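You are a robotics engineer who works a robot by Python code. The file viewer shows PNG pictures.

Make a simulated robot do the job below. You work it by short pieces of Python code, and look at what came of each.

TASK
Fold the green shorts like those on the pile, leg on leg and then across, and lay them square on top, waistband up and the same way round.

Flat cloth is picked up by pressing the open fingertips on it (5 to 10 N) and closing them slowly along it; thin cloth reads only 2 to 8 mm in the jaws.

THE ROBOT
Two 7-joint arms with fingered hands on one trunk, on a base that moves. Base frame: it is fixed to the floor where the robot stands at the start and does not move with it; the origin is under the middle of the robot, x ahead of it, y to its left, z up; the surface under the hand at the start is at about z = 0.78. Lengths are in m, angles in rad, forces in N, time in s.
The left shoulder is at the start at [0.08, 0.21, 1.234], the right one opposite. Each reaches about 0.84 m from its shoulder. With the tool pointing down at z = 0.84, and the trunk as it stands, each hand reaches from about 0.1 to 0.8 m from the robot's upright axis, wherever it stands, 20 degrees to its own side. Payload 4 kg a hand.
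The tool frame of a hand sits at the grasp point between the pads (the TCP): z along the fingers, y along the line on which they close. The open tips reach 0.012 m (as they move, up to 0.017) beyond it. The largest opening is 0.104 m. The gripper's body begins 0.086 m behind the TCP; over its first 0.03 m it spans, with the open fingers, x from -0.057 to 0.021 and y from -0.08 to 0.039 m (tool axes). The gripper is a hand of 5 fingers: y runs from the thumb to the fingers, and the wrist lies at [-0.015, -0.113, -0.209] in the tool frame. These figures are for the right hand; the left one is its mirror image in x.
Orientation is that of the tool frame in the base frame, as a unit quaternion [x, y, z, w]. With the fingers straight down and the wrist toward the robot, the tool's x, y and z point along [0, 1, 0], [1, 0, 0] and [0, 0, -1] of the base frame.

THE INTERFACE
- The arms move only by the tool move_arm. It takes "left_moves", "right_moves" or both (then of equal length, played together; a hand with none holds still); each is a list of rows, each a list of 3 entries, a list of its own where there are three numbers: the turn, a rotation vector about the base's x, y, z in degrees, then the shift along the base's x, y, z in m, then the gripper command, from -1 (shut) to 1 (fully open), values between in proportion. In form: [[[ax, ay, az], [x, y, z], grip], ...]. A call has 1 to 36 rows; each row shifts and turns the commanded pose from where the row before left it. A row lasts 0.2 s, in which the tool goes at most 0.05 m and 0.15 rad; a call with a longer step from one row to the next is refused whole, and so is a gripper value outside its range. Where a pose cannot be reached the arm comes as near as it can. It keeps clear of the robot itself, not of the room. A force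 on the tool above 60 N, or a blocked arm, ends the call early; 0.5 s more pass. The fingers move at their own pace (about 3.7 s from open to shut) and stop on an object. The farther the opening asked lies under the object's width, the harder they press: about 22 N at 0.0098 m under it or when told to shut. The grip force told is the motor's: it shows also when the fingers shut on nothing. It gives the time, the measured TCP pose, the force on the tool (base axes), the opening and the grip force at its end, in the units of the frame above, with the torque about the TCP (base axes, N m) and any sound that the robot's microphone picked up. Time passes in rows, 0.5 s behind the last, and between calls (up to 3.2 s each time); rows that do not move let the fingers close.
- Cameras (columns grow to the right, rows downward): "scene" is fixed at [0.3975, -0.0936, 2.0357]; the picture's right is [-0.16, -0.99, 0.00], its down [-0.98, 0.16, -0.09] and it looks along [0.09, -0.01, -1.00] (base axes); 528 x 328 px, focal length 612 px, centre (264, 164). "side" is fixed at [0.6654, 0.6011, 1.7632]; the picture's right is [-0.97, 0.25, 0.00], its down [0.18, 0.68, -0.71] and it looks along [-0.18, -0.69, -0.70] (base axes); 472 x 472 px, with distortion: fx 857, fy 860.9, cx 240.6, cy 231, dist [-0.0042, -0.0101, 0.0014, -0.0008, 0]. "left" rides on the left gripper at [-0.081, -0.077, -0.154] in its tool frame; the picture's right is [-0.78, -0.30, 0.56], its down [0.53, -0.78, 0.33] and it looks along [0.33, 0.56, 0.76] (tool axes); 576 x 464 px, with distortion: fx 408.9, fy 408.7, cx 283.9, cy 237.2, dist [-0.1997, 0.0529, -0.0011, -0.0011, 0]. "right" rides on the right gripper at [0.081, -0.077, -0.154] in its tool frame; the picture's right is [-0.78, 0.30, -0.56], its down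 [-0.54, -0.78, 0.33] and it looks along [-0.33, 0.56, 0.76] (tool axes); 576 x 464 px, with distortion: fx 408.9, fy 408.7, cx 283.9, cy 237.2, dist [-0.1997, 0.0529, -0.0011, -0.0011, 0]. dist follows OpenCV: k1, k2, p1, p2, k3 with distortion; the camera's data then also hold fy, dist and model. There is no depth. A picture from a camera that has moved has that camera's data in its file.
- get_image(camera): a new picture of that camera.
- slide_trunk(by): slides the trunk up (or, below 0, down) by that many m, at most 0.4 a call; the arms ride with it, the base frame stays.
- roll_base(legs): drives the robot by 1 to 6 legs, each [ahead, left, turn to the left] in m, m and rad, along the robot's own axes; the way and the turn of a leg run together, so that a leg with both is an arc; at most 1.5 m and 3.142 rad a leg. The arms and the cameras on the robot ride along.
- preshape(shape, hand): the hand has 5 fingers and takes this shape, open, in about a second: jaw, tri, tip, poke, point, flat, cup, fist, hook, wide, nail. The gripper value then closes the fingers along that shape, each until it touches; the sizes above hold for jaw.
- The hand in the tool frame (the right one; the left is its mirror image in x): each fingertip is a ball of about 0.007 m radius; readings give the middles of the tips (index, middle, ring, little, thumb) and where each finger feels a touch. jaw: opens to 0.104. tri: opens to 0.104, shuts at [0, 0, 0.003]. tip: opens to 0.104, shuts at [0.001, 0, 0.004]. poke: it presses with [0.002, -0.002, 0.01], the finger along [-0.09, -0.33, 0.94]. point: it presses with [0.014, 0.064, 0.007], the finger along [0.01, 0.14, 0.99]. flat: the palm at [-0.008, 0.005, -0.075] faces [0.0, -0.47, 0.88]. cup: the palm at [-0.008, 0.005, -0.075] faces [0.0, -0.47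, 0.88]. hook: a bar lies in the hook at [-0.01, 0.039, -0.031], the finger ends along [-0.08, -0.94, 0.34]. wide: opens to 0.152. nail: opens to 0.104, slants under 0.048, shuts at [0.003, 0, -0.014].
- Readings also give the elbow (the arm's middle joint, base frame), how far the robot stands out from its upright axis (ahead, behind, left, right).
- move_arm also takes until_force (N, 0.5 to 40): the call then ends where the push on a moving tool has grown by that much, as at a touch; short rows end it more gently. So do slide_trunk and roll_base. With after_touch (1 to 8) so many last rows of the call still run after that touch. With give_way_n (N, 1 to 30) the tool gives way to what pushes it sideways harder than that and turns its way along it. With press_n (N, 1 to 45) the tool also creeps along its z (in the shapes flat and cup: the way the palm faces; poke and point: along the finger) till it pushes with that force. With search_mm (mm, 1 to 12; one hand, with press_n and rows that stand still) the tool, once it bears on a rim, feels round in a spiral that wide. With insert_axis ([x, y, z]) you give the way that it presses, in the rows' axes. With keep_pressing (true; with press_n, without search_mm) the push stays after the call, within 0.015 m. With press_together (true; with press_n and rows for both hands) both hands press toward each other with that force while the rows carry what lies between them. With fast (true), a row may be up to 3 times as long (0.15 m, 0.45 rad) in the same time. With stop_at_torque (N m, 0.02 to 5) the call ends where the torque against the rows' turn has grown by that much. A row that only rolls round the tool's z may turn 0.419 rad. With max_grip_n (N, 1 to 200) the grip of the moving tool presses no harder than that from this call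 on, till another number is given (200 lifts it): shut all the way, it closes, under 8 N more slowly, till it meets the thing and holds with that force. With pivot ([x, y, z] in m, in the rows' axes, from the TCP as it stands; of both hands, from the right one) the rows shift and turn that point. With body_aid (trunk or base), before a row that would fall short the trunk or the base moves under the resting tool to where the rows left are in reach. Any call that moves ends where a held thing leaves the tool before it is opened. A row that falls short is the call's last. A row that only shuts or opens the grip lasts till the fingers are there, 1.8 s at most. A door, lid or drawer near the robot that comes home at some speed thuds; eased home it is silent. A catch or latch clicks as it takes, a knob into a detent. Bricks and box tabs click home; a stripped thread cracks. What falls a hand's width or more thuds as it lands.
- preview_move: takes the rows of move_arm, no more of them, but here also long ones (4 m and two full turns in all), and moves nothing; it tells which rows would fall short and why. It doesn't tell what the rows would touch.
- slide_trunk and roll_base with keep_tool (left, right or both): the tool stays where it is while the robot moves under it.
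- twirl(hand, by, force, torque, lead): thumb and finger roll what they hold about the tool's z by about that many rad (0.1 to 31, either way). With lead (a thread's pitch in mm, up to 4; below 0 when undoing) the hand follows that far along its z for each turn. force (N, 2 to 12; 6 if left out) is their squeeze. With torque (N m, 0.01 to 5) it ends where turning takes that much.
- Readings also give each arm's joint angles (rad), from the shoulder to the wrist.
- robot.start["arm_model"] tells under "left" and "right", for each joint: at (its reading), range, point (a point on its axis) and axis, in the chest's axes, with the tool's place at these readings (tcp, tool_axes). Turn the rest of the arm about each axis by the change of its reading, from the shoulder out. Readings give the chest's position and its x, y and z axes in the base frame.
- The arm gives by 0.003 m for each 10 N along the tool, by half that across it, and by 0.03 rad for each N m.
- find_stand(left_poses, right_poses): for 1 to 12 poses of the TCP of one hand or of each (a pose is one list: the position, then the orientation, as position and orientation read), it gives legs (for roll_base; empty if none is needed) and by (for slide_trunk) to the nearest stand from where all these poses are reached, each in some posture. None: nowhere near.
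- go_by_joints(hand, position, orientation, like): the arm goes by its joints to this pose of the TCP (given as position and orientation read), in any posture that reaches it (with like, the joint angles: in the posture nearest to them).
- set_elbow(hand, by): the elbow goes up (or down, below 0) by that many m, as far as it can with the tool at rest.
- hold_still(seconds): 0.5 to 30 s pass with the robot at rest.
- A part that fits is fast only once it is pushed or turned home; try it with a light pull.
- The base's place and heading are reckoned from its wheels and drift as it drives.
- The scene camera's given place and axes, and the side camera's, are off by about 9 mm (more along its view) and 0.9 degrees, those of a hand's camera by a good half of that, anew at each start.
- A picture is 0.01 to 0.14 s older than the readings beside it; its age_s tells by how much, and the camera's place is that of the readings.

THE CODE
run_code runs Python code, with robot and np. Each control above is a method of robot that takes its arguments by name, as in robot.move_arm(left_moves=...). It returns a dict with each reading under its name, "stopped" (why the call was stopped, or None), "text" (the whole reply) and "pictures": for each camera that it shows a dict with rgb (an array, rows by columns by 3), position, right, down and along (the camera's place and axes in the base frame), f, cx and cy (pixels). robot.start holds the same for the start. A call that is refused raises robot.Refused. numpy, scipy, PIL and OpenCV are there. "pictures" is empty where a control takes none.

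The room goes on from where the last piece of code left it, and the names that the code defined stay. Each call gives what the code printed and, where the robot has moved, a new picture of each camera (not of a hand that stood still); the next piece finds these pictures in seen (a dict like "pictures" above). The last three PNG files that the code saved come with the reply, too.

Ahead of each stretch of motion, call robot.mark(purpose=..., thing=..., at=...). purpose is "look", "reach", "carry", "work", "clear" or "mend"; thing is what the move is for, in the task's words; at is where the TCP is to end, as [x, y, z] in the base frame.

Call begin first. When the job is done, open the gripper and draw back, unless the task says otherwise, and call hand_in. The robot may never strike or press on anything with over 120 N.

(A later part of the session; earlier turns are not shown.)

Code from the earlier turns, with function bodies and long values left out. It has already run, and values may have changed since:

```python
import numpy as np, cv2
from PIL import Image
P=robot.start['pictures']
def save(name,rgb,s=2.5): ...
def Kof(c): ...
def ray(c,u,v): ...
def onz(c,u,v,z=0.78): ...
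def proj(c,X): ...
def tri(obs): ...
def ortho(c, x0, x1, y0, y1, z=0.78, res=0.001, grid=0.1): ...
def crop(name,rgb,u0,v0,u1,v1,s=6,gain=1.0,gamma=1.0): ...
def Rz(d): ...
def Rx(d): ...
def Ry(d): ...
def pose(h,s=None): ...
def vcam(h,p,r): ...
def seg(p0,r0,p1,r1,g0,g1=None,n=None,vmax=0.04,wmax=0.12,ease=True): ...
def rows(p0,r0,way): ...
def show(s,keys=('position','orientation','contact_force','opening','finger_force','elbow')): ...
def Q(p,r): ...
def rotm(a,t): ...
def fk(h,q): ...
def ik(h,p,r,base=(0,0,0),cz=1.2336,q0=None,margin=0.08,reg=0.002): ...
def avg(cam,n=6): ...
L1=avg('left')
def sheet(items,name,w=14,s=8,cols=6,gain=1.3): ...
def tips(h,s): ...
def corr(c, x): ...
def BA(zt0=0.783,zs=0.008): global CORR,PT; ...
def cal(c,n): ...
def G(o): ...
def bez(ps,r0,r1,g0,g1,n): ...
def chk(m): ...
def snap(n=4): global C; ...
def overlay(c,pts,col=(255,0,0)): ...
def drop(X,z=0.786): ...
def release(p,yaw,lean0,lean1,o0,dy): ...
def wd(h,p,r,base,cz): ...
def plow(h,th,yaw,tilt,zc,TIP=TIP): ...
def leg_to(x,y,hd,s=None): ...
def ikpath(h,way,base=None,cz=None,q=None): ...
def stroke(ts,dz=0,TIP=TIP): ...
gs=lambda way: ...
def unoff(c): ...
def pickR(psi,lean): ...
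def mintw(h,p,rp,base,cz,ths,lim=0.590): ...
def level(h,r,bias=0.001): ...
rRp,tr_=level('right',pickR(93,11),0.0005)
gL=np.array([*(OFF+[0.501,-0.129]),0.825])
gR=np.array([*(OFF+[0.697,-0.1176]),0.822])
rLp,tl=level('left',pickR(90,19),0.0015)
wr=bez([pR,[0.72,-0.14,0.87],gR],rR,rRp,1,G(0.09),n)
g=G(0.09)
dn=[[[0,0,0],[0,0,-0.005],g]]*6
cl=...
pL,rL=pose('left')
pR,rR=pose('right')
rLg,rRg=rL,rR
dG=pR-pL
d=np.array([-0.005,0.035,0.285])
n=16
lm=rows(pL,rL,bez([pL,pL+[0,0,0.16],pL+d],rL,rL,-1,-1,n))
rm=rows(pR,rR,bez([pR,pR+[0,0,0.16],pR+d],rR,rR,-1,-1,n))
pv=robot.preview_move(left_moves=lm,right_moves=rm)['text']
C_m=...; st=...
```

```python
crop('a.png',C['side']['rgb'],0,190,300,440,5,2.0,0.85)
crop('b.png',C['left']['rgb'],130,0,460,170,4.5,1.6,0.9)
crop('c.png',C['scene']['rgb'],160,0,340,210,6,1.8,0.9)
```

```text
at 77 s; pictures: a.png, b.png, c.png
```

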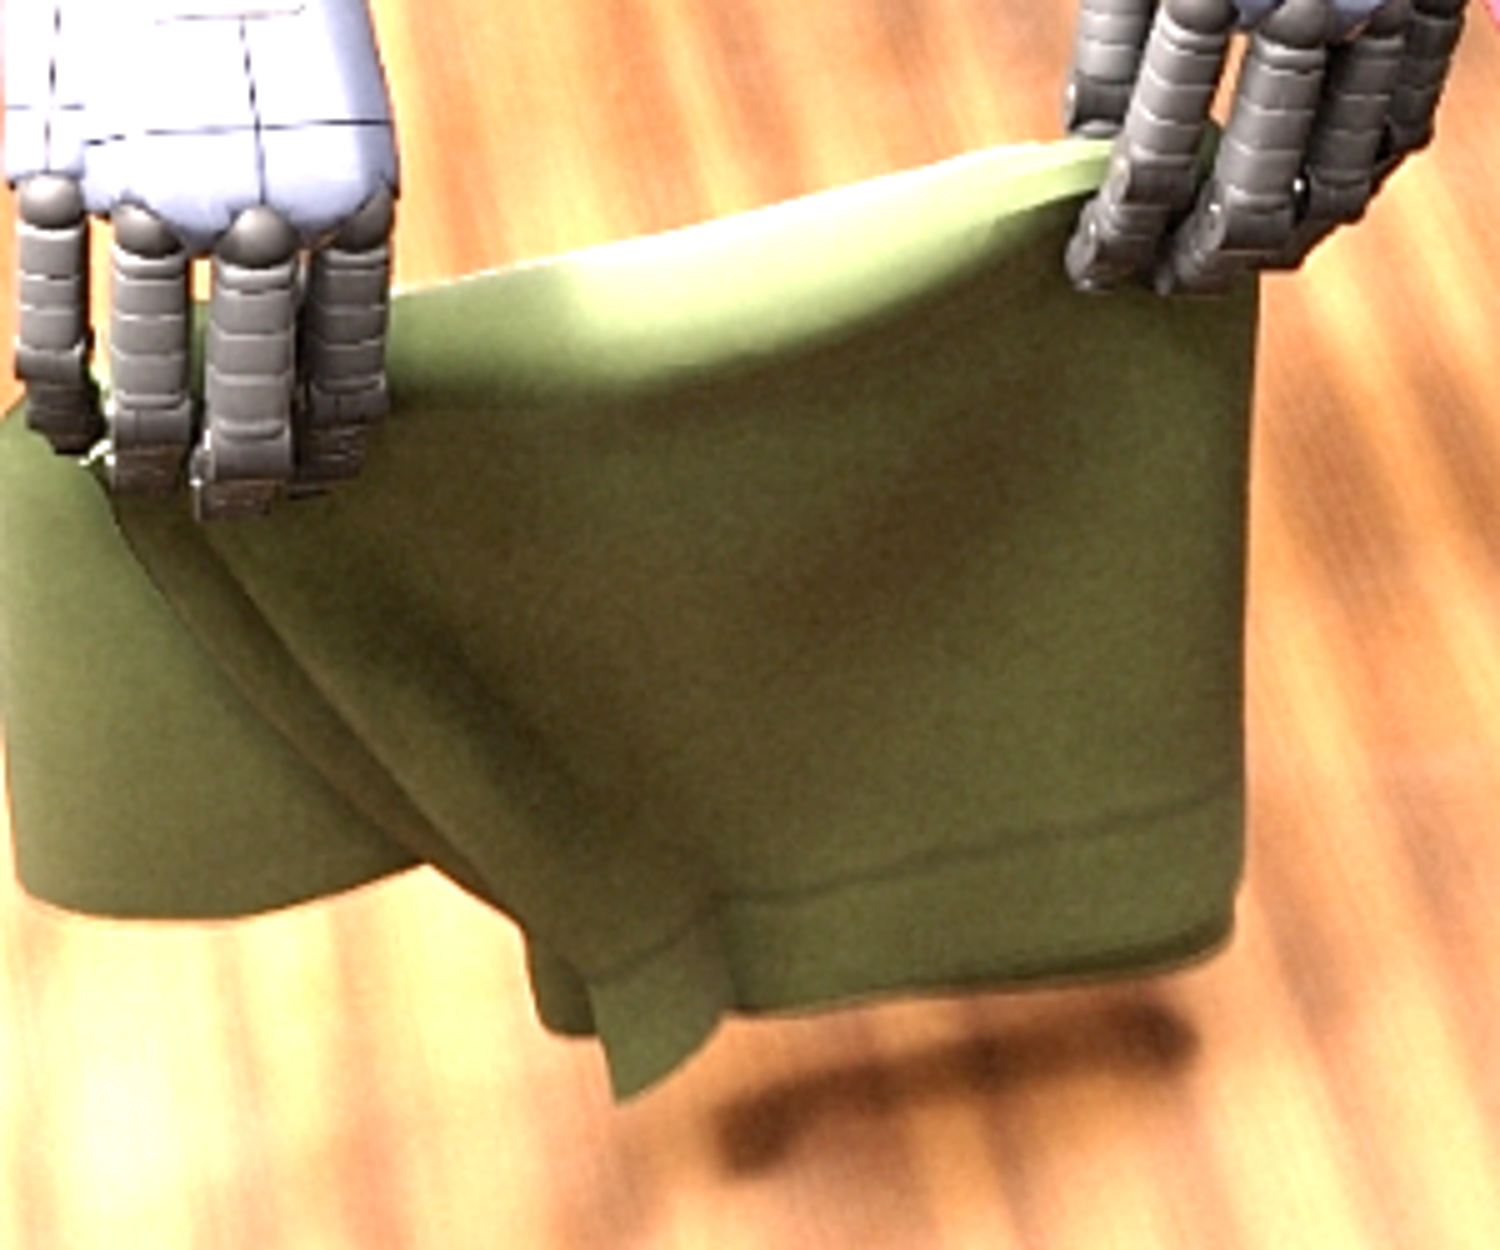

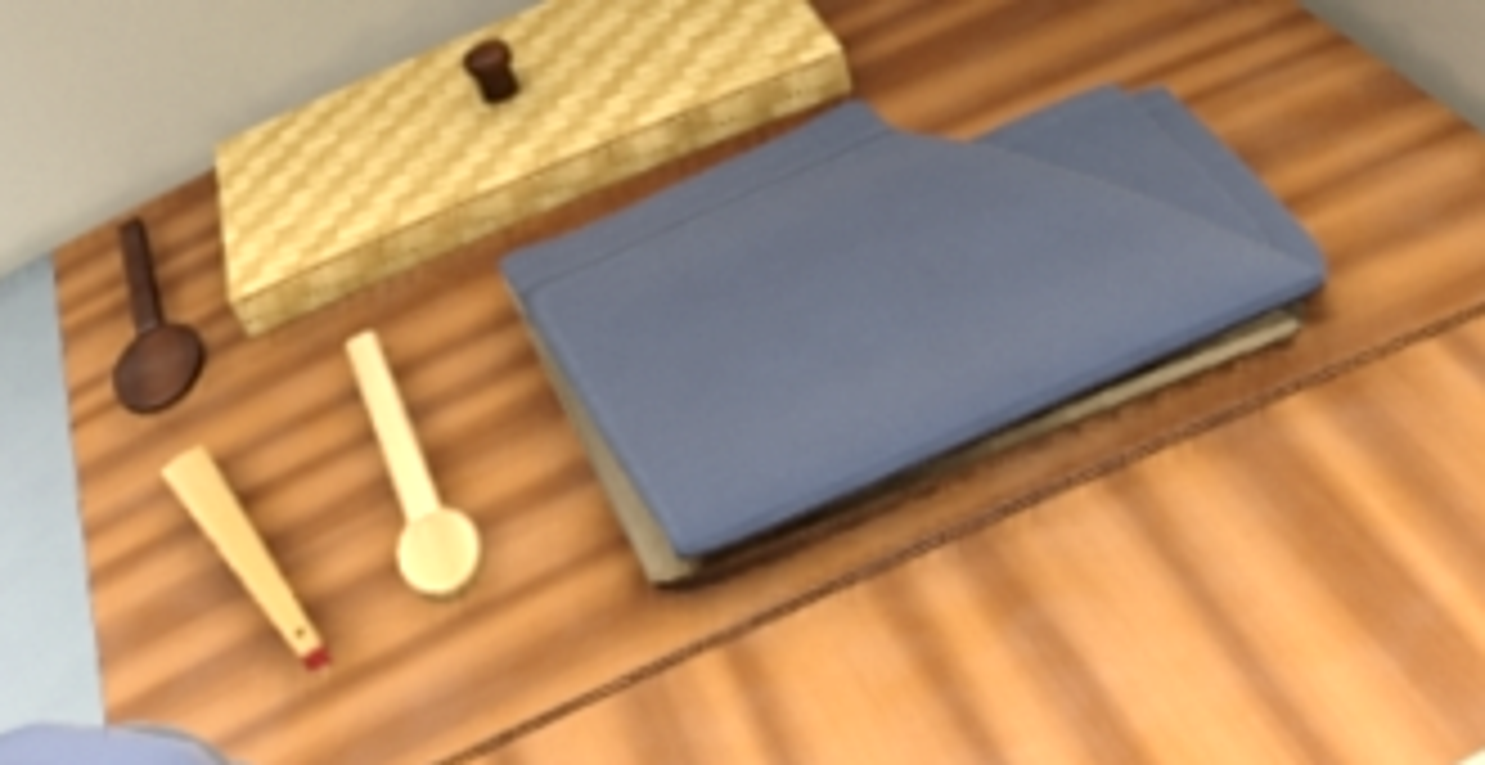

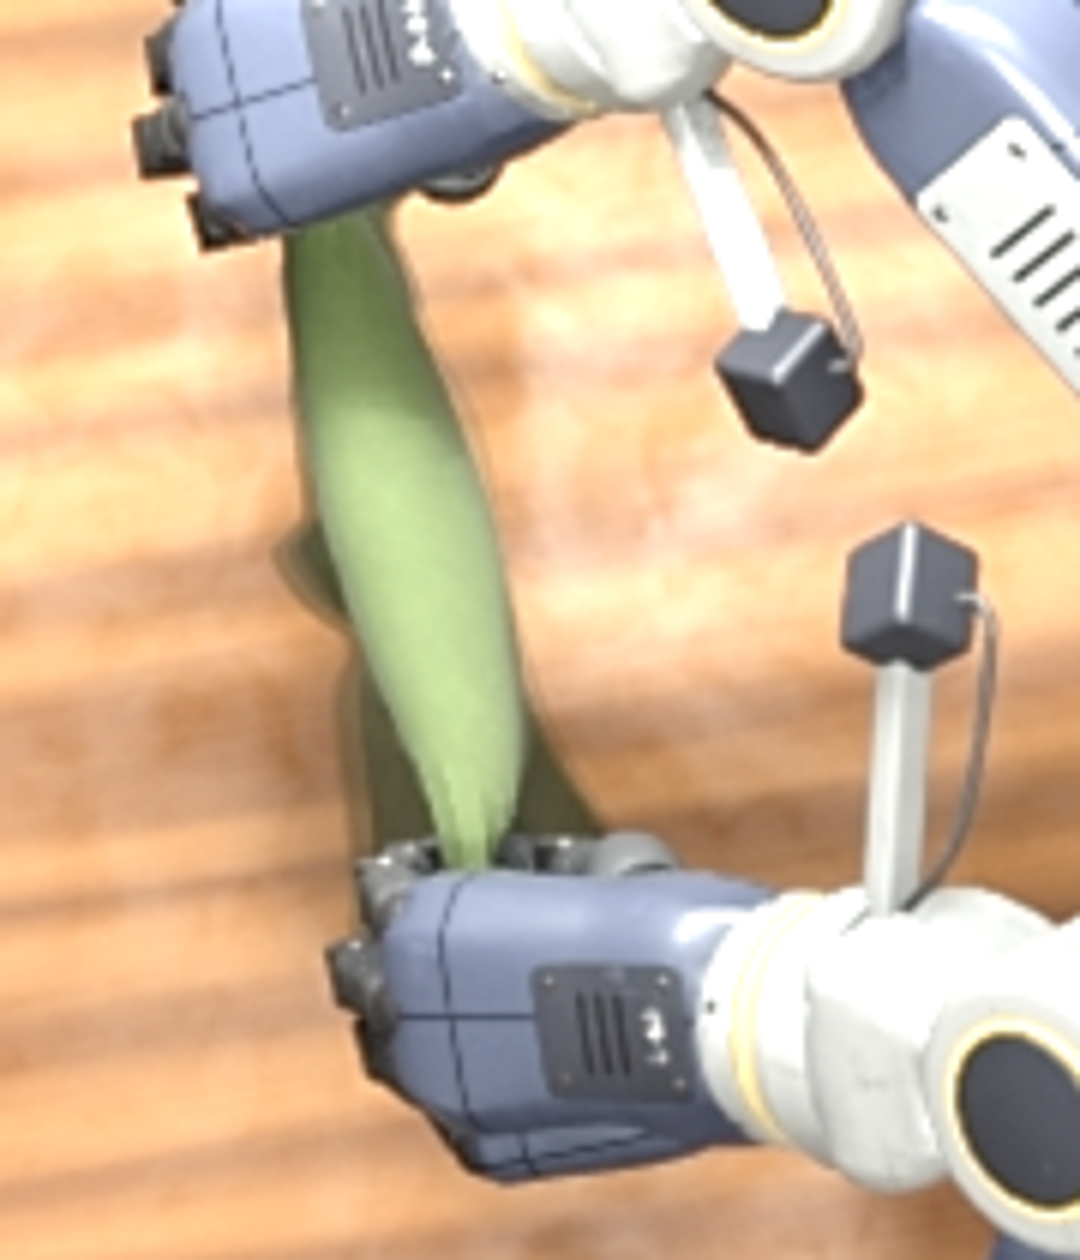

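```python
crop('a.png',C['right']['rgb'],0,230,400,464,4,2.6,0.8)
crop('b.png',C['left']['rgb'],240,230,576,464,4,2.4,0.8)
cl,cr=unoff(C['left']),unoff(C['right'])
l1=cal(L1,'left')
pp={'wN':[(l1,332.5,341),(cl,130+500/4.5,262/4.5)],'wF':[(l1,310,216.5),(cl,130+858/4.5,99/4.5),(cr,314,38)],
'fN':[(l1,504.5,280),(cl,130+688/4.5,556/4.5),(cr,195,22)],'fF':[(l1,428.5,58),(cl,130+1325/4.5,272/4.5),(cr,306,143)],
'hem1':[(l1,327.5,137),(cl,130+1110/4.5,85/4.5)],'hem2':[(l1,332.5,123),(cl,130+1162/4.5,88/4.5)],'kN':[(l1,505,298),(cl,130+655/4.5,584/4.5)],'kF':[(l1,440,70),(cl,130+1298/4.5,325/4.5)]}
for k,o in pp.items(): print(k,tri(o))
print('box',tri([(l1,289,224),(cl,130+843/4.5,48/4.5)]),tri([(l1,298.5,225),(cl,130+852/4.5,88/4.5)]))
sd=C['side']; print('waist corner',tri([(sd,124,411),(C['scene'],160+275/6,555/6)]))
print([ (u,v,(lambda r:sd['position']+r*(-0.09-sd['position'][1])/r[1])(ray(sd,u,v))) for u,v in [(245,378),(146,394),(109,397),(40,374),(4,366)]])
print(tips('left',st),tips('right',st))
```

```text
wN (array([0.5269, 0.6519, 0.7943]), [0.0018187915283177933, 0.001818791528317997])
wF (array([0.7232, 0.6658, 0.7935]), [0.002914848539405295, 0.0019366532887322473, 0.004850191556458483])
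fN (array([0.5477, 0.3785, 0.8011]), [0.0024003131757814873, 0.0010102035158388637, 0.002876905508478393])
fF (array([0.8208, 0.3899, 0.7988]), [0.0017857511891305935, 0.0008456384110553154, 0.0009753029916356768])
hem1 (array([0.8243, 0.5925, 0.7915]), [0.0014468700488354375, 0.001446870048835473])
hem2 (array([0.8451, 0.5817, 0.7862]), [0.001058043851044778, 0.001058043851044855])
kN (array([0.5312, 0.39  , 0.7843]), [0.001046185980989043, 0.001046185980988644])
kF (array([0.8078, 0.3891, 0.7804]), [0.00013145007016755603, 0.000131450070167521])
box (array([0.7365, 0.7356, 0.784 ]), [0.0016359093320894998, 0.0016359093320893565]) (array([0.7375, 0.7395, 0.7596]), [0.00021424410945779785, 0.00021424410945784596])
waist corner (array([ 0.6416, -0.0398,  0.8487]), [0.0010712850432792076, 0.0010712850432790487])
[(245, 378, array([ 0.471 , -0.09  ,  0.7921])), (146, 394, array([ 0.6089, -0.09  ,  0.8046])), (109, 397, array([ 0.6577, -0.09  ,  0.8155])), (40, 374, array([ 0.7358, -0.09  ,  0.8929])), (4, 366, array([ 0.7744, -0.09  ,  0.9223]))]
[[ 0.5087 -0.0851  1.0749]
 [ 0.4928 -0.0858  1.0692]
 [ 0.4767 -0.0858  1.0682]
 [ 0.4585 -0.0905  1.0739]
 [ 0.504  -0.1038  1.0766]] [[ 0.6904 -0.0723  1.0707]
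 [ 0.7077 -0.0732  1.0738]
 [ 0.7238 -0.0747  1.079 ]
 [ 0.7348 -0.0738  1.0943]
 [ 0.6962 -0.094   1.0741]]
at 77 s; pictures: a.png, b.png
```

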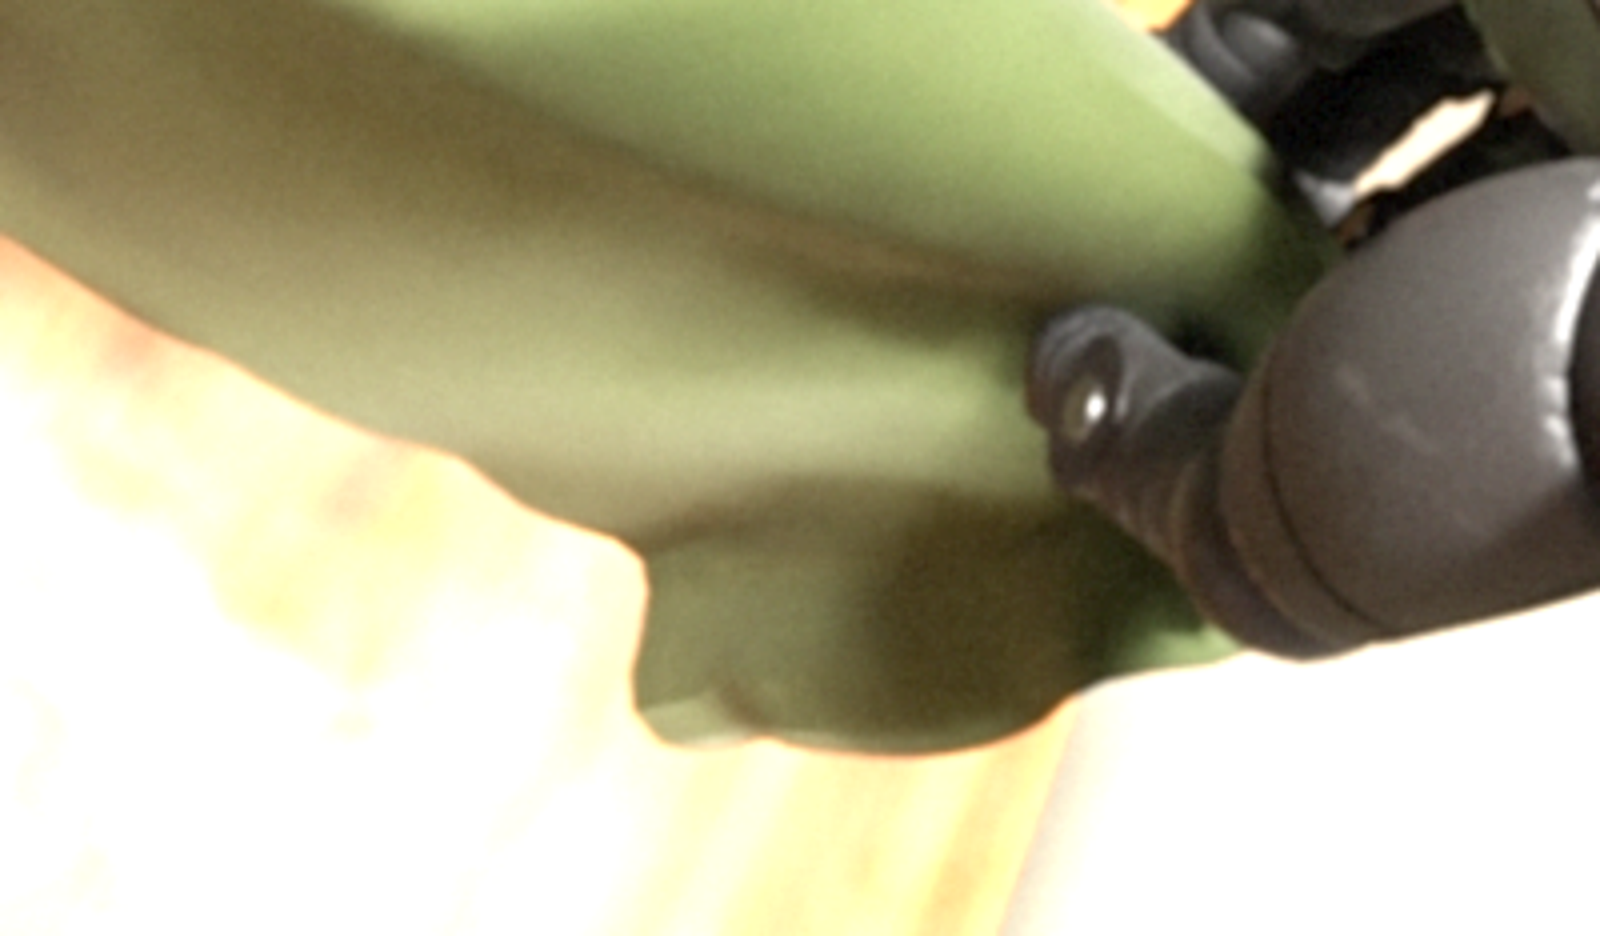

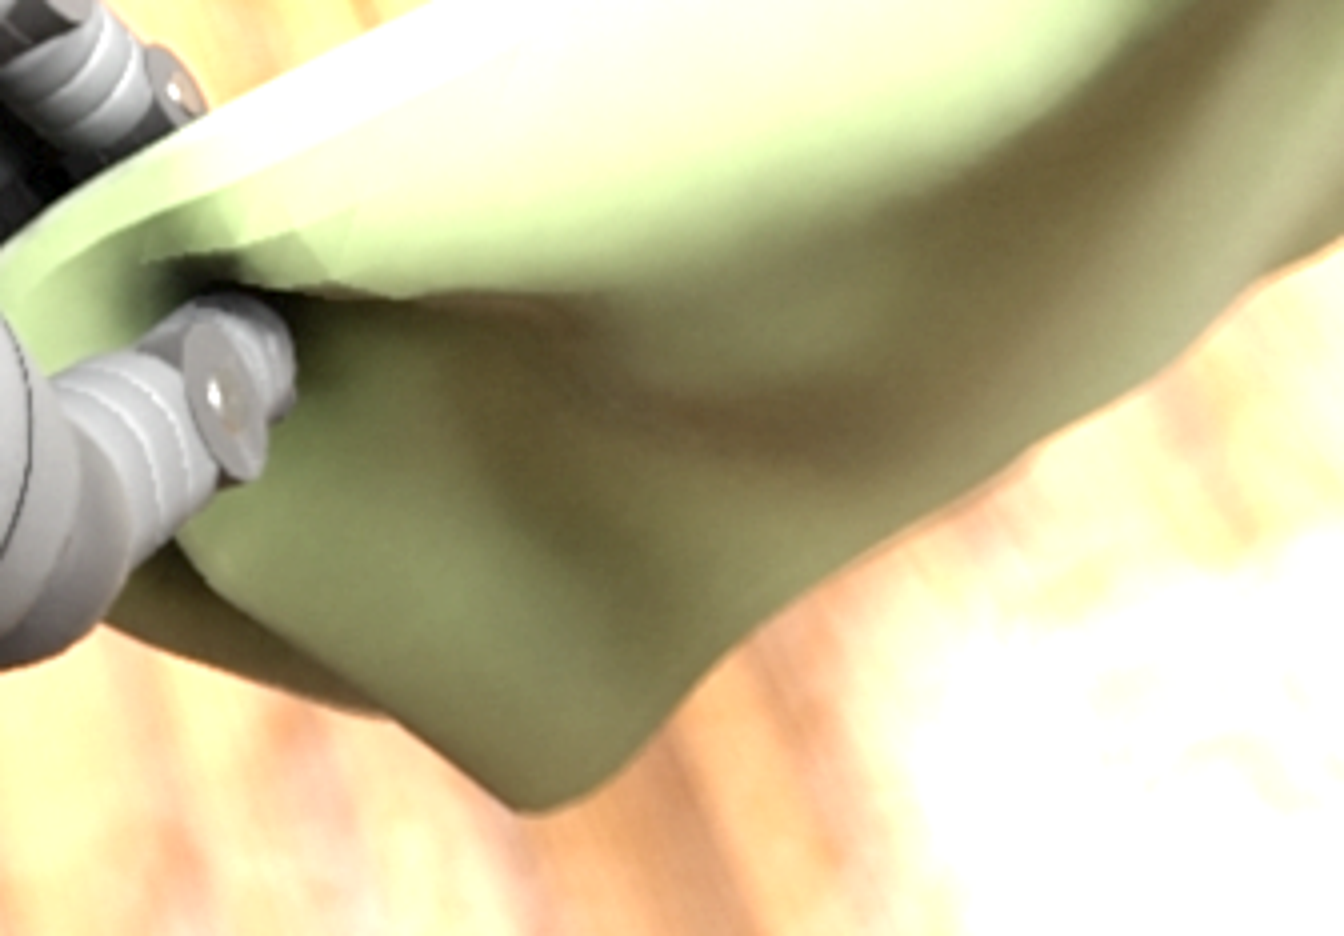

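```python
l1_=leg_to(-0.010,-0.07,42)
l2_=leg_to(0.0,0.055,59,{'robot x, y, heading':[-0.010,-0.07,np.radians(42)]})
print(l1_,l2_)
robot.mark(purpose='carry',thing='the folded green shorts to the pile',at=[0.77,0.42,0.825])
st=robot.roll_base(legs=[l1_,l2_]); print(st['text'])
snap(); C_n=C
Image.fromarray(ortho(C['scene'],0.1,0.9,-0.4,0.5,z=0.79,res=0.0009,grid=0.05)).save('o.png')
```

```text
[0.0672519468799037, 0.11247710994549201, 0.3300382858376184] [0.10319195737751093, 0.072057555415636, 0.2967059728390361]
t: 79.7
left_position: [0.3602, 0.4232, 1.0754]
left_orientation: [-0.291, 0.942, 0.075, 0.149]
left_contact_force: [-0.5, 1.5, -3.5]
left_moment: [0.35, 0.07, -0.29]
left_opening: 0.0081
left_finger_force: 22.0
left_shape: jaw
left_fingertips: [[-0.006, 0.0146, 0.0047], [0.0125, 0.0127, 0.0044], [0.0277, 0.0094, -0.0012], [0.0419, 0.0082, -0.0111], [-0.0026, -0.0044, -0.0002]]
left_joint angles: [-1.33, 1.497, 0.948, 1.002, -1.859, -1.695, 1.511]
left_elbow: [0.144, 0.118, 1.121]
right_position: [0.514, 0.5438, 1.0744]
right_orientation: [-0.322, 0.942, 0.038, 0.088]
right_contact_force: [-0.3, -0.6, -0.7]
right_moment: [0.1, 0.14, -0.11]
right_opening: 0.0124
right_finger_force: 21.6
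right_shape: jaw
right_fingertips: [[0.0065, 0.0162, 0.0045], [-0.0107, 0.0142, 0.0036], [-0.0283, 0.0108, 0.0007], [-0.0424, 0.0116, -0.0116], [0.0038, -0.0045, 0.0001]]
right_joint angles: [0.405, 1.836, -1.651, 0.585, 2.272, -1.264, -1.133]
right_elbow: [0.471, 0.1511, 1.235]
trunk travel left (down, up): [-0.53, 0.31]
robot x, y, heading: [0.0051, 0.0475, 1.01]
stands out: [0.75, 0.27, 0.29, 0.41]
chest position: [0.0045, 0.0511, 1.1545]
chest axes: [[0.5343, 0.8453, -0.0033], [-0.8453, 0.5343, 0.0014], [0.003, 0.002, 1.0]]
at 83 s; pictures: scene, right, left, side, o.png
```

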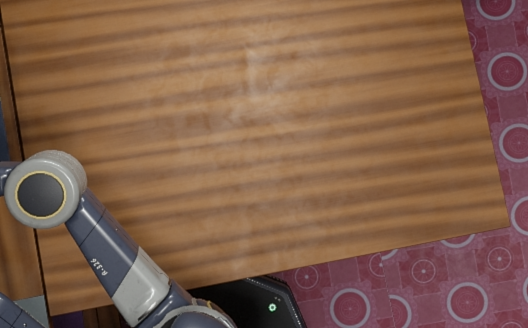

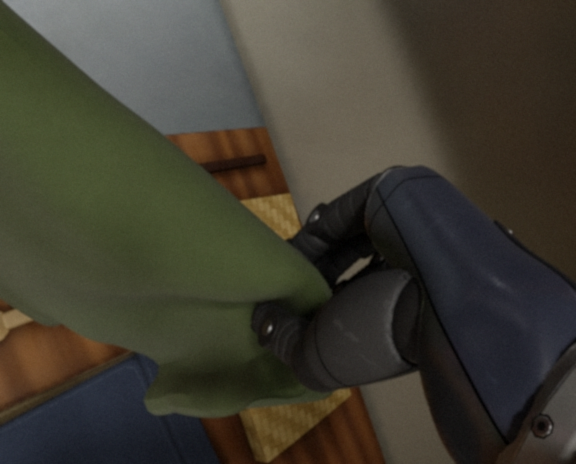

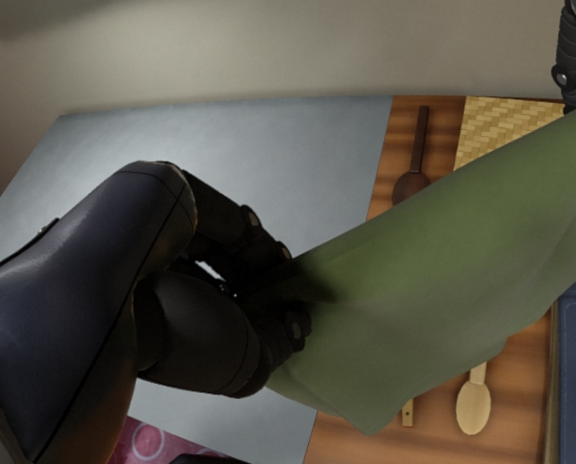

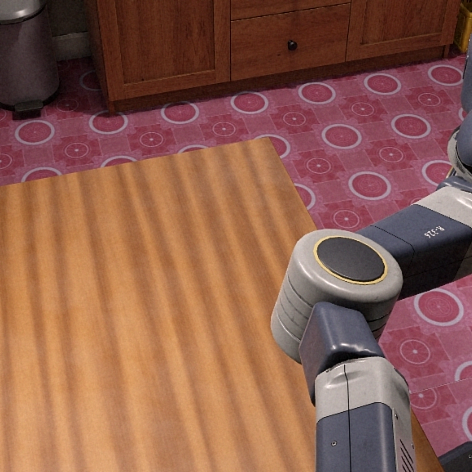

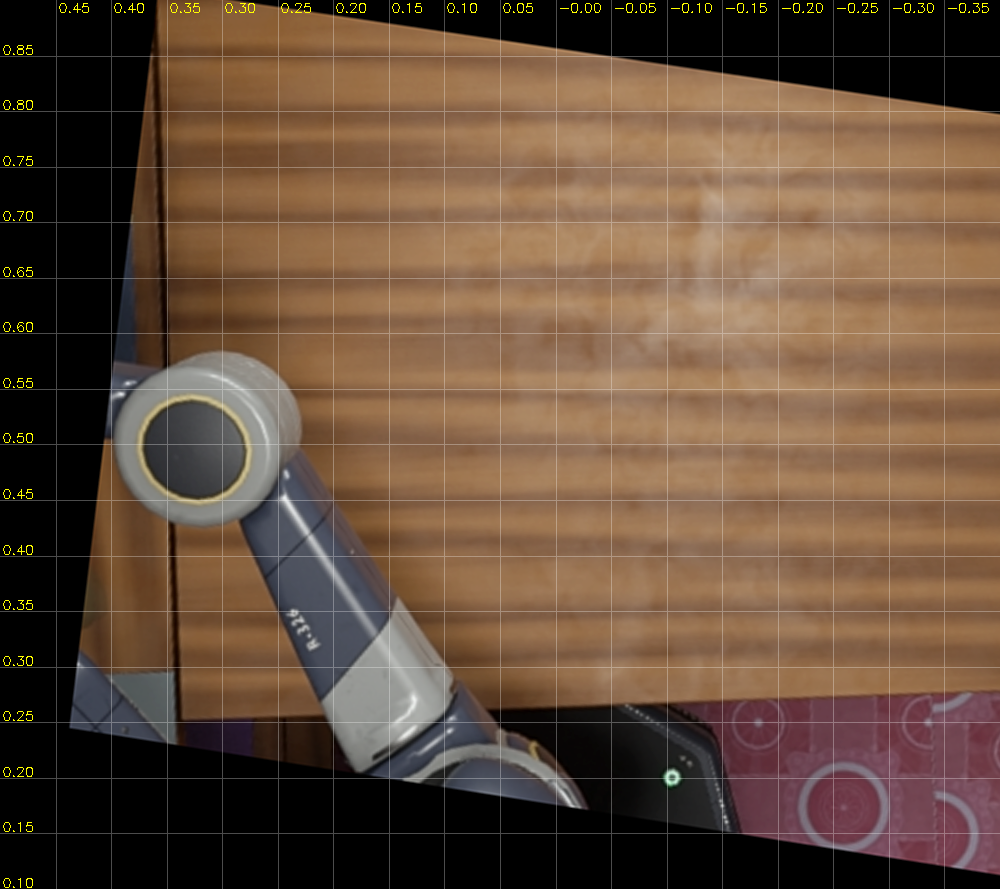

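```python
cl,cr=C['left'],C['right']
cm=unoff(C_m['left'])
feat={'spoonTip':[(l1,339,396),(cm,130+358/4.5,333/4.5)],'spoonEnd':[(l1,477,383),(cm,130+442/4.5,597/4.5)],'tongsEnd':[(l1,494,441),(cm,130+318/4.5,668/4.5)]}
for k,o in feat.items(): print(k,tri(o),[onz(*a,0.78)[:2] for a in o])
for z in (0.77,0.78,0.79):
    print(z,'spoonEnd',onz(cl,472,435,z)[:2],onz(l1,477,383,z)[:2],'tongs',onz(cl,407,426,z)[:2],onz(l1,490,441.5,z)[:2],'boxcorner',onz(cr,266,462,z)[:2],onz(l1,298.5,225,z)[:2],'wN',onz(cr,137,353,z)[:2],onz(l1,332.5,341,z)[:2])
ims=[np.clip(ortho(c,0.25,0.9,0.3,0.95,z=0.785,res=0.001,grid=0.05)*1.5,0,255).astype(np.uint8) for c in (l1,cl,cr)]
Image.fromarray(np.hstack(ims)).save('o.png')
```

```text
spoonTip (array([0.4484, 0.6648, 0.785 ]), [0.0021150855016306485, 0.002115085501630725]) [array([0.4456, 0.671 ]), array([0.4497, 0.6739])]
spoonEnd (array([0.4507, 0.4423, 0.7817]), [0.00010316964188106231, 0.00010316964188098408]) [array([0.4506, 0.4434]), array([0.4503, 0.4446])]
tongsEnd (array([0.3915, 0.433 , 0.7827]), [0.001170380508126671, 0.0011703805081266375]) [array([0.3896, 0.4348]), array([0.392 , 0.4362])]
0.77 spoonEnd [0.4749 0.4274] [0.4494 0.4496] tongs [0.4063 0.4228] [0.3863 0.4457] boxcorner [0.7705 0.7061] [0.7312 0.7257] wN [0.5538 0.6003] [0.5269 0.6804]
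0.78 spoonEnd [0.474  0.4262] [0.4506 0.4434] tongs [0.4068 0.4217] [0.389  0.4395] boxcorner [0.7639 0.6994] [0.7255 0.7127] wN [0.5521 0.5961] [0.5261 0.6685]
0.79 spoonEnd [0.473 0.425] [0.4518 0.4371] tongs [0.4073 0.4206] [0.3917 0.4334] boxcorner [0.7573 0.6928] [0.7197 0.6996] wN [0.5504 0.5918] [0.5254 0.6565]
at 83 s; pictures: o.png
```

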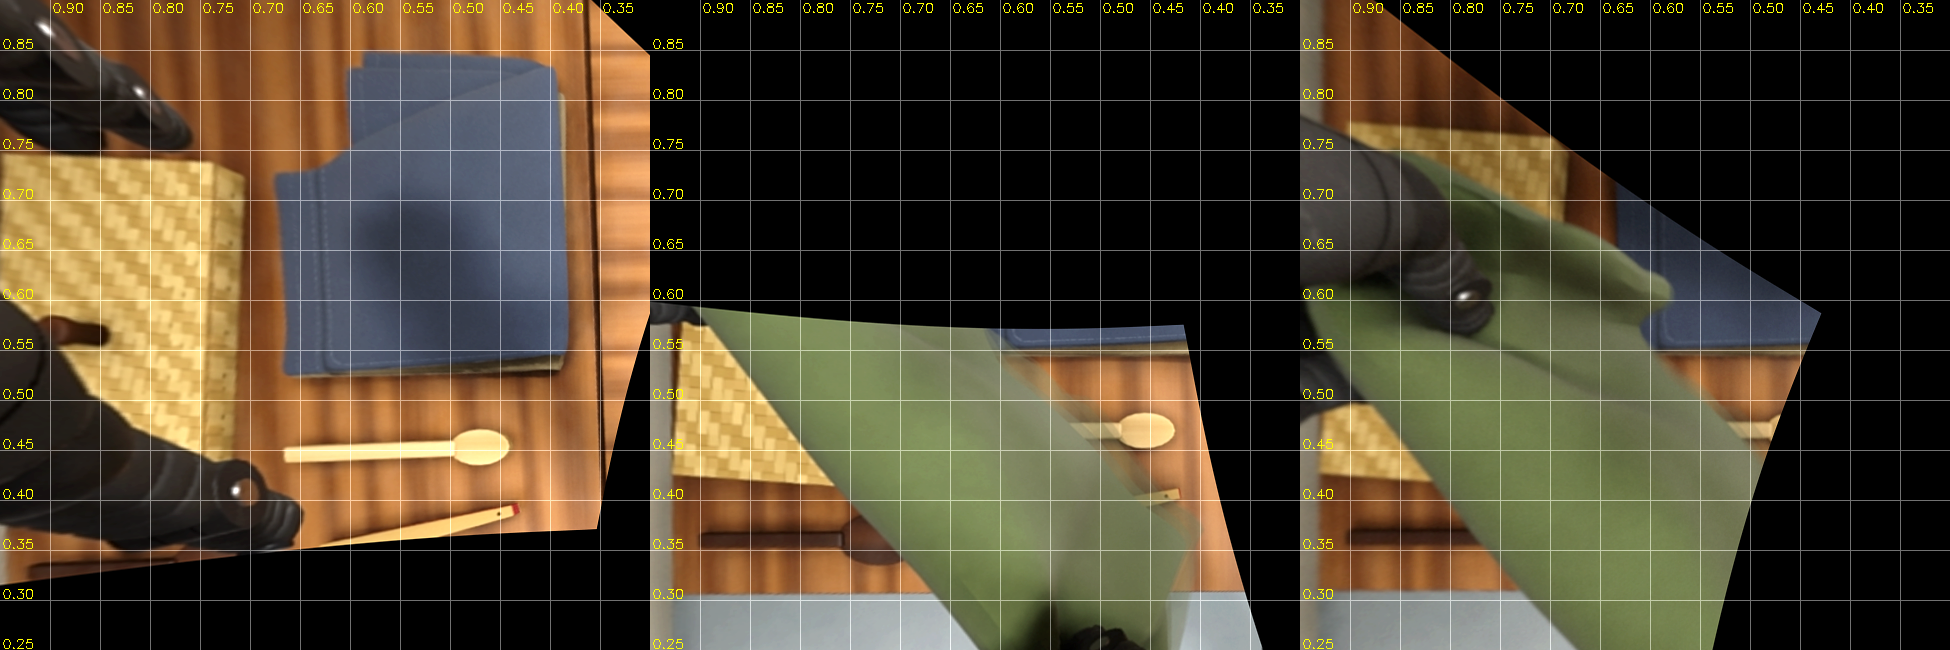

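```python
pL,rL=pose('left'); pR,rR=pose('right')
base=(*st['chest position'][:2],np.degrees(np.arctan2(st['chest axes'][0][1],st['chest axes'][0][0]))); print(base)
yawG=np.degrees(np.arctan2(dG[1],dG[0])); print(yawG)
rL0,rR0=Rz(1-yawG)*rLg,Rz(1-yawG)*rRg     # grip orientations with the fold line along the pile's
def best(h,p,r0,cz,ths,lim):
    for tw in np.arange(0,61,1.):
        c=[(wd(h,p,Rz(-tw)*Rx(th)*r0,base,cz),th) for th in ths]
        if min(c)[0]<=lim: return float(tw),min(c)[1]
for cz,z in ((1.154,1.06),(1.04,1.02)):
  for y in (0.58,0.595,0.61):
    print(cz,y,best('left',(0.590,y,z),rL0,cz,range(35,70,5),0.593),best('right',(0.7845,y+0.002,z),rR0,cz,range(35,70,5),0.593))
for cz in (1.10,1.04):
  for y,z in ((0.5,0.92),(0.396,0.828)):
    print(cz,y,best('left',(0.594,y,z),rL0,cz,range(35,60,5),0.594),best('right',(0.7885,y+0.002,z),rR0,cz,range(35,60,5),0.592))
hL=np.array([0.590,0.592,1.062]); hR=np.array([0.7845,0.592,1.062])
hrL=Rz(-18)*Rx(50)*rL0; hrR=Rz(-20)*Rx(50)*rR0
n=18
wl=seg(pL,rL,hL,hrL,-1,n=n); wr=seg(pR,rR,hR,hrR,-1,n=n)
# keep the grips as far apart as they were
D=np.linalg.norm(dG)
for i in range(n):
    m=(wl[i][0]+wr[i][0])/2; u=wr[i][0]-wl[i][0]; u/=np.linalg.norm(u)
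    wl[i]=(m-u*D/2,*wl[i][1:]); wr[i]=(m+u*D/2,*wr[i][1:])
lm=rows(pL,rL,wl); rm=rows(pR,rR,wr); print(chk(lm),chk(rm))
print(robot.preview_move(left_moves=lm,right_moves=rm)['text'])
print([float(np.linalg.norm(vcam('left',*a[:2])['position']-vcam('right',*b[:2])['position']).round(3)) for a,b in zip(wl,wr)])
ikpath('left',wl[2::5],base); ikpath('right',wr[2::5],base)
```

```text
(0.0045, 0.0511, np.float64(57.703703780901805))
3.299039658401656
1.154 0.58 (22.0, 45) (19.0, 55)
1.154 0.595 (24.0, 50) (25.0, 55)
1.154 0.61 (28.0, 50) None
1.04 0.58 (20.0, 55) (17.0, 60)
1.04 0.595 (22.0, 55) (22.0, 60)
1.04 0.61 (25.0, 55) (29.0, 60)
1.1 0.5 (20.0, 35) (9.0, 45)
1.1 0.396 (25.0, 35) (2.0, 35)
1.04 0.5 (17.0, 40) (6.0, 50)
1.04 0.396 (19.0, 35) (0.0, 35)
(np.float64(0.0199), np.float64(0.089)) (np.float64(0.0192), np.float64(0.09))
every row is in reach
left fingertips at the last pose, as now bent (base frame): [[0.6, 0.601, 1.073], [0.585, 0.609, 1.069], [0.568, 0.613, 1.067], [0.551, 0.614, 1.07], [0.59, 0.589, 1.06]]
right fingertips at the last pose, as now bent (base frame): [[0.784, 0.607, 1.071], [0.799, 0.598, 1.072], [0.812, 0.585, 1.072], [0.819, 0.572, 1.084], [0.78, 0.591, 1.057]]
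[0.073, 0.075, 0.077, 0.079, 0.082, 0.085, 0.087, 0.09, 0.092, 0.094, 0.096, 0.097, 0.099, 0.101, 0.102, 0.104, 0.105, 0.106]
left 0 [-1.29  1.46  0.93  0.93 -1.85 -1.58  1.5 ] 0.0 0.0 elb [0.148 0.131 1.11 ] wr [0.376 0.275 1.243]
left 1 [-1.18  1.36  0.85  0.8  -1.86 -1.23  1.45] 0.0 0.0 elb [0.151 0.164 1.081] wr [0.399 0.295 1.188]
left 2 [-0.97  1.31  0.72  0.54 -1.93 -0.83  1.53] 0.0 0.0 elb [0.153 0.227 1.063] wr [0.42  0.351 1.126]
left 3 [-0.75  1.34  0.5   0.25 -2.12 -0.57  1.8 ] 0.009 0.029 elb [0.149 0.293 1.071] wr [0.425 0.411 1.088]
right 0 [ 0.47  1.79 -1.62  0.59  2.28 -1.13 -1.13] 0.0 0.0 elb [0.483 0.138 1.223] wr [0.59  0.416 1.265]
right 1 [ 0.58  1.67 -1.56  0.61  2.3  -0.78 -1.13] 0.0 0.0 elb [0.502 0.11  1.187] wr [0.637 0.377 1.214]
right 2 [ 0.56  1.51 -1.39  0.48  2.37 -0.44 -1.26] 0.0 0.0 elb [0.5   0.116 1.135] wr [0.668 0.366 1.149]
right 3 [ 0.42  1.41 -0.98  0.25  2.54 -0.28 -1.71] 0.005 0.012 elb [0.477 0.153 1.097] wr [0.676 0.378 1.103]
at 86 s; pictures: scene, side
```

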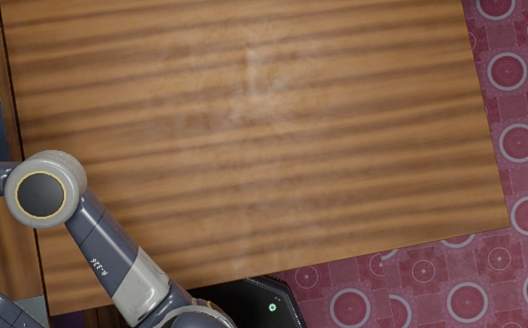

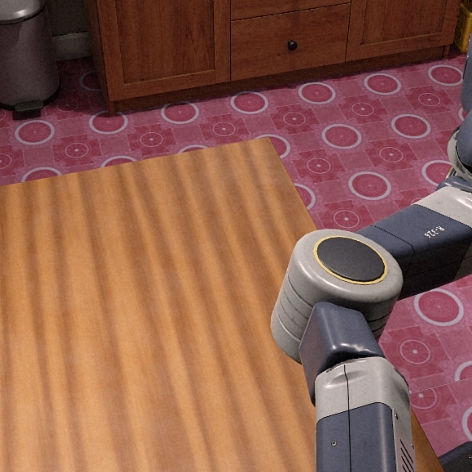

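```python
PILE=np.array([[0.552,0.632,0.794],[0.747,0.638,0.794],[0.752,0.59,0.797],[0.846,0.566,0.792],[0.8375,0.362,0.80],[0.561,0.360,0.802]])
def dense(Pn,k=15): return np.vstack([np.linspace(Pn[i],Pn[(i+1)%len(Pn)],k) for i in range(len(Pn))])
def vis(c,pts):
    X=pts-np.array(c['position']); a=X@np.array(c['along']); ok=(a>0)&(np.linalg.norm(X,axis=1)<1.6*np.abs(a)); return pts[ok] if ok.any() else np.array([[9,9,9.]])
ims=[]
for (y,z,th,tl_,tr2) in [(0.587,1.05,52,23,22),(0.50,0.93,42,19,10),(0.396,0.828,35,19,3)]:
    row=[]
    for h,x,r0,tw in (('left',0.59,rL0,tl_),('right',0.7845,rR0,tr2)):
        c=vcam(h,np.array([x,y,z]),Rz(-tw)*Rx(th)*r0); c['rgb']=P[h]['rgb']
        row.append(cv2.resize(overlay(c,vis(c,dense(PILE))),None,fx=0.4,fy=0.4)); print(h,c['position'])
    ims.append(np.hstack(row))
Image.fromarray(np.vstack(ims)).save('a.png')
```

```text
left [0.5384 0.4066 1.0819]
right [0.6257 0.4822 1.0698]
left [0.5538 0.3244 0.9938]
right [0.652  0.3702 0.9767]
left [0.5568 0.229  0.913 ]
right [0.6691 0.2578 0.8927]
at 86 s; pictures: a.png
```

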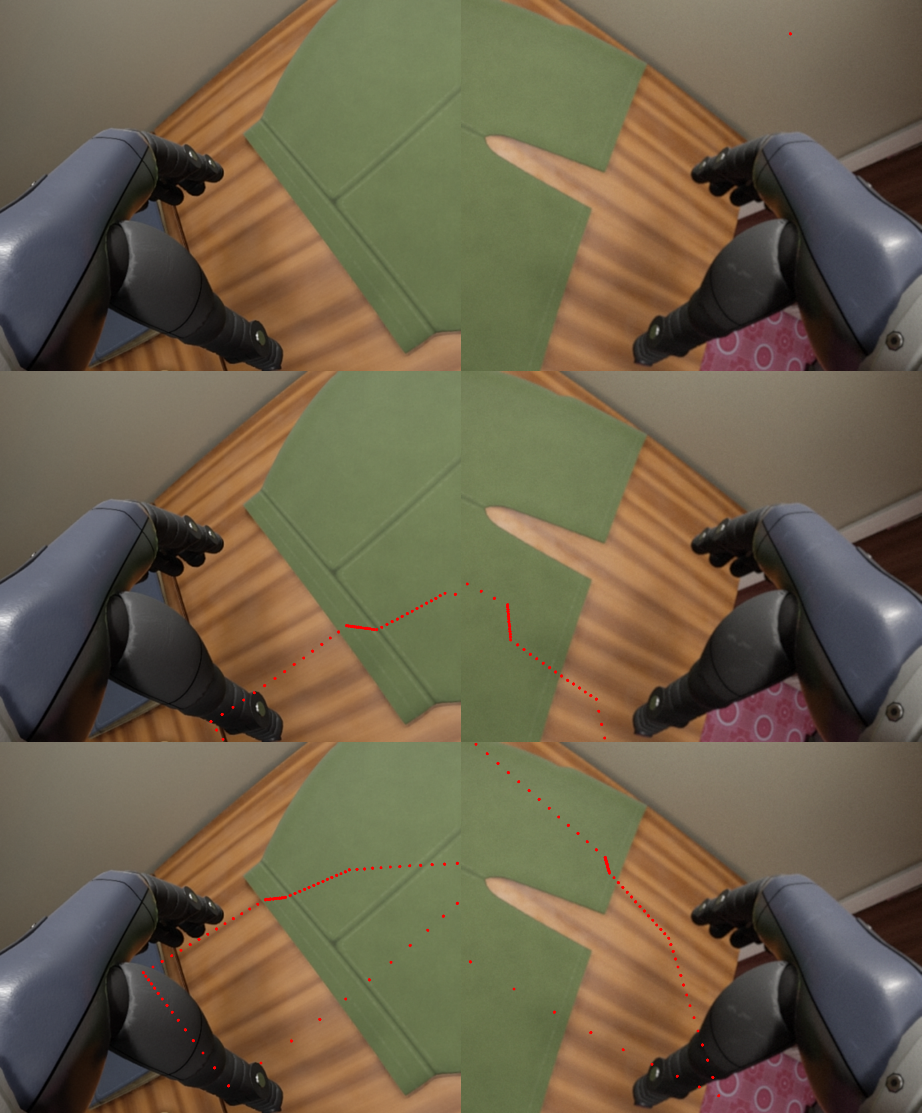

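```python
hL=np.array([0.590,0.592,1.062]); hR=np.array([0.7845,0.592,1.062])
hrL=Rz(-23)*Rx(50)*rL0; hrR=Rz(-23)*Rx(54)*rR0
n=18
wl=seg(pL,rL,hL,hrL,-1,n=n); wr=seg(pR,rR,hR,hrR,-1,n=n)
for i in range(n):
    m=(wl[i][0]+wr[i][0])/2; u=wr[i][0]-wl[i][0]; u/=np.linalg.norm(u)
    wl[i]=(m-u*D/2,*wl[i][1:]); wr[i]=(m+u*D/2,*wr[i][1:])
lm=rows(pL,rL,wl); rm=rows(pR,rR,wr)
pv=robot.preview_move(left_moves=lm,right_moves=rm)['text']; print(pv.split('\n')[0])
if pv.startswith('every'):
    st=robot.move_arm(left_moves=lm,right_moves=rm); show(st); print(st['left_joint angles'],st['right_joint angles'],st['chest position'])
    st=robot.slide_trunk(by=1.04-st['chest position'][2],keep_tool='both'); show(st); print(st['left_joint angles'],st['right_joint angles'],st['chest position'])
```

```text
every row is in reach
t 90.4 stopped None
left {'position': [0.592, 0.593, 1.0613], 'orientation': [0.265, 0.845, 0.406, 0.226], 'contact_force': [1.5, 0.1, -3.0], 'opening': 0.0073, 'finger_force': 22.3, 'elbow': [0.146, 0.303, 1.072]}
right {'position': [0.7847, 0.5925, 1.0615], 'orientation': [0.214, 0.856, 0.436, 0.179], 'contact_force': [0.5, -1.0, 0.1], 'opening': 0.0124, 'finger_force': 21.7, 'elbow': [0.465, 0.159, 1.072]}
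[-0.719, 1.353, 0.417, 0.234, -2.056, -0.501, 1.812] [0.398, 1.344, -0.684, 0.298, 2.438, -0.232, -1.89] [0.0055, 0.0515, 1.1542]
t 92.8 stopped None
left {'position': [0.5914, 0.5923, 1.0617], 'orientation': [0.265, 0.845, 0.405, 0.226], 'contact_force': [2.1, 0.5, -3.5], 'opening': 0.0073, 'finger_force': 21.7, 'elbow': [0.159, 0.292, 1.017]}
right {'position': [0.7847, 0.5921, 1.0629], 'orientation': [0.214, 0.856, 0.436, 0.179], 'contact_force': [0.7, -0.4, 0.7], 'opening': 0.0124, 'finger_force': 22.3, 'elbow': [0.487, 0.145, 1.043]}
[-0.756, 1.536, 0.628, 0.279, -1.916, -0.485, 1.391] [0.456, 1.595, -1.208, 0.325, 2.346, -0.185, -1.218] [0.0051, 0.0512, 1.0429]
at 93 s; pictures: scene, right, left, side
```

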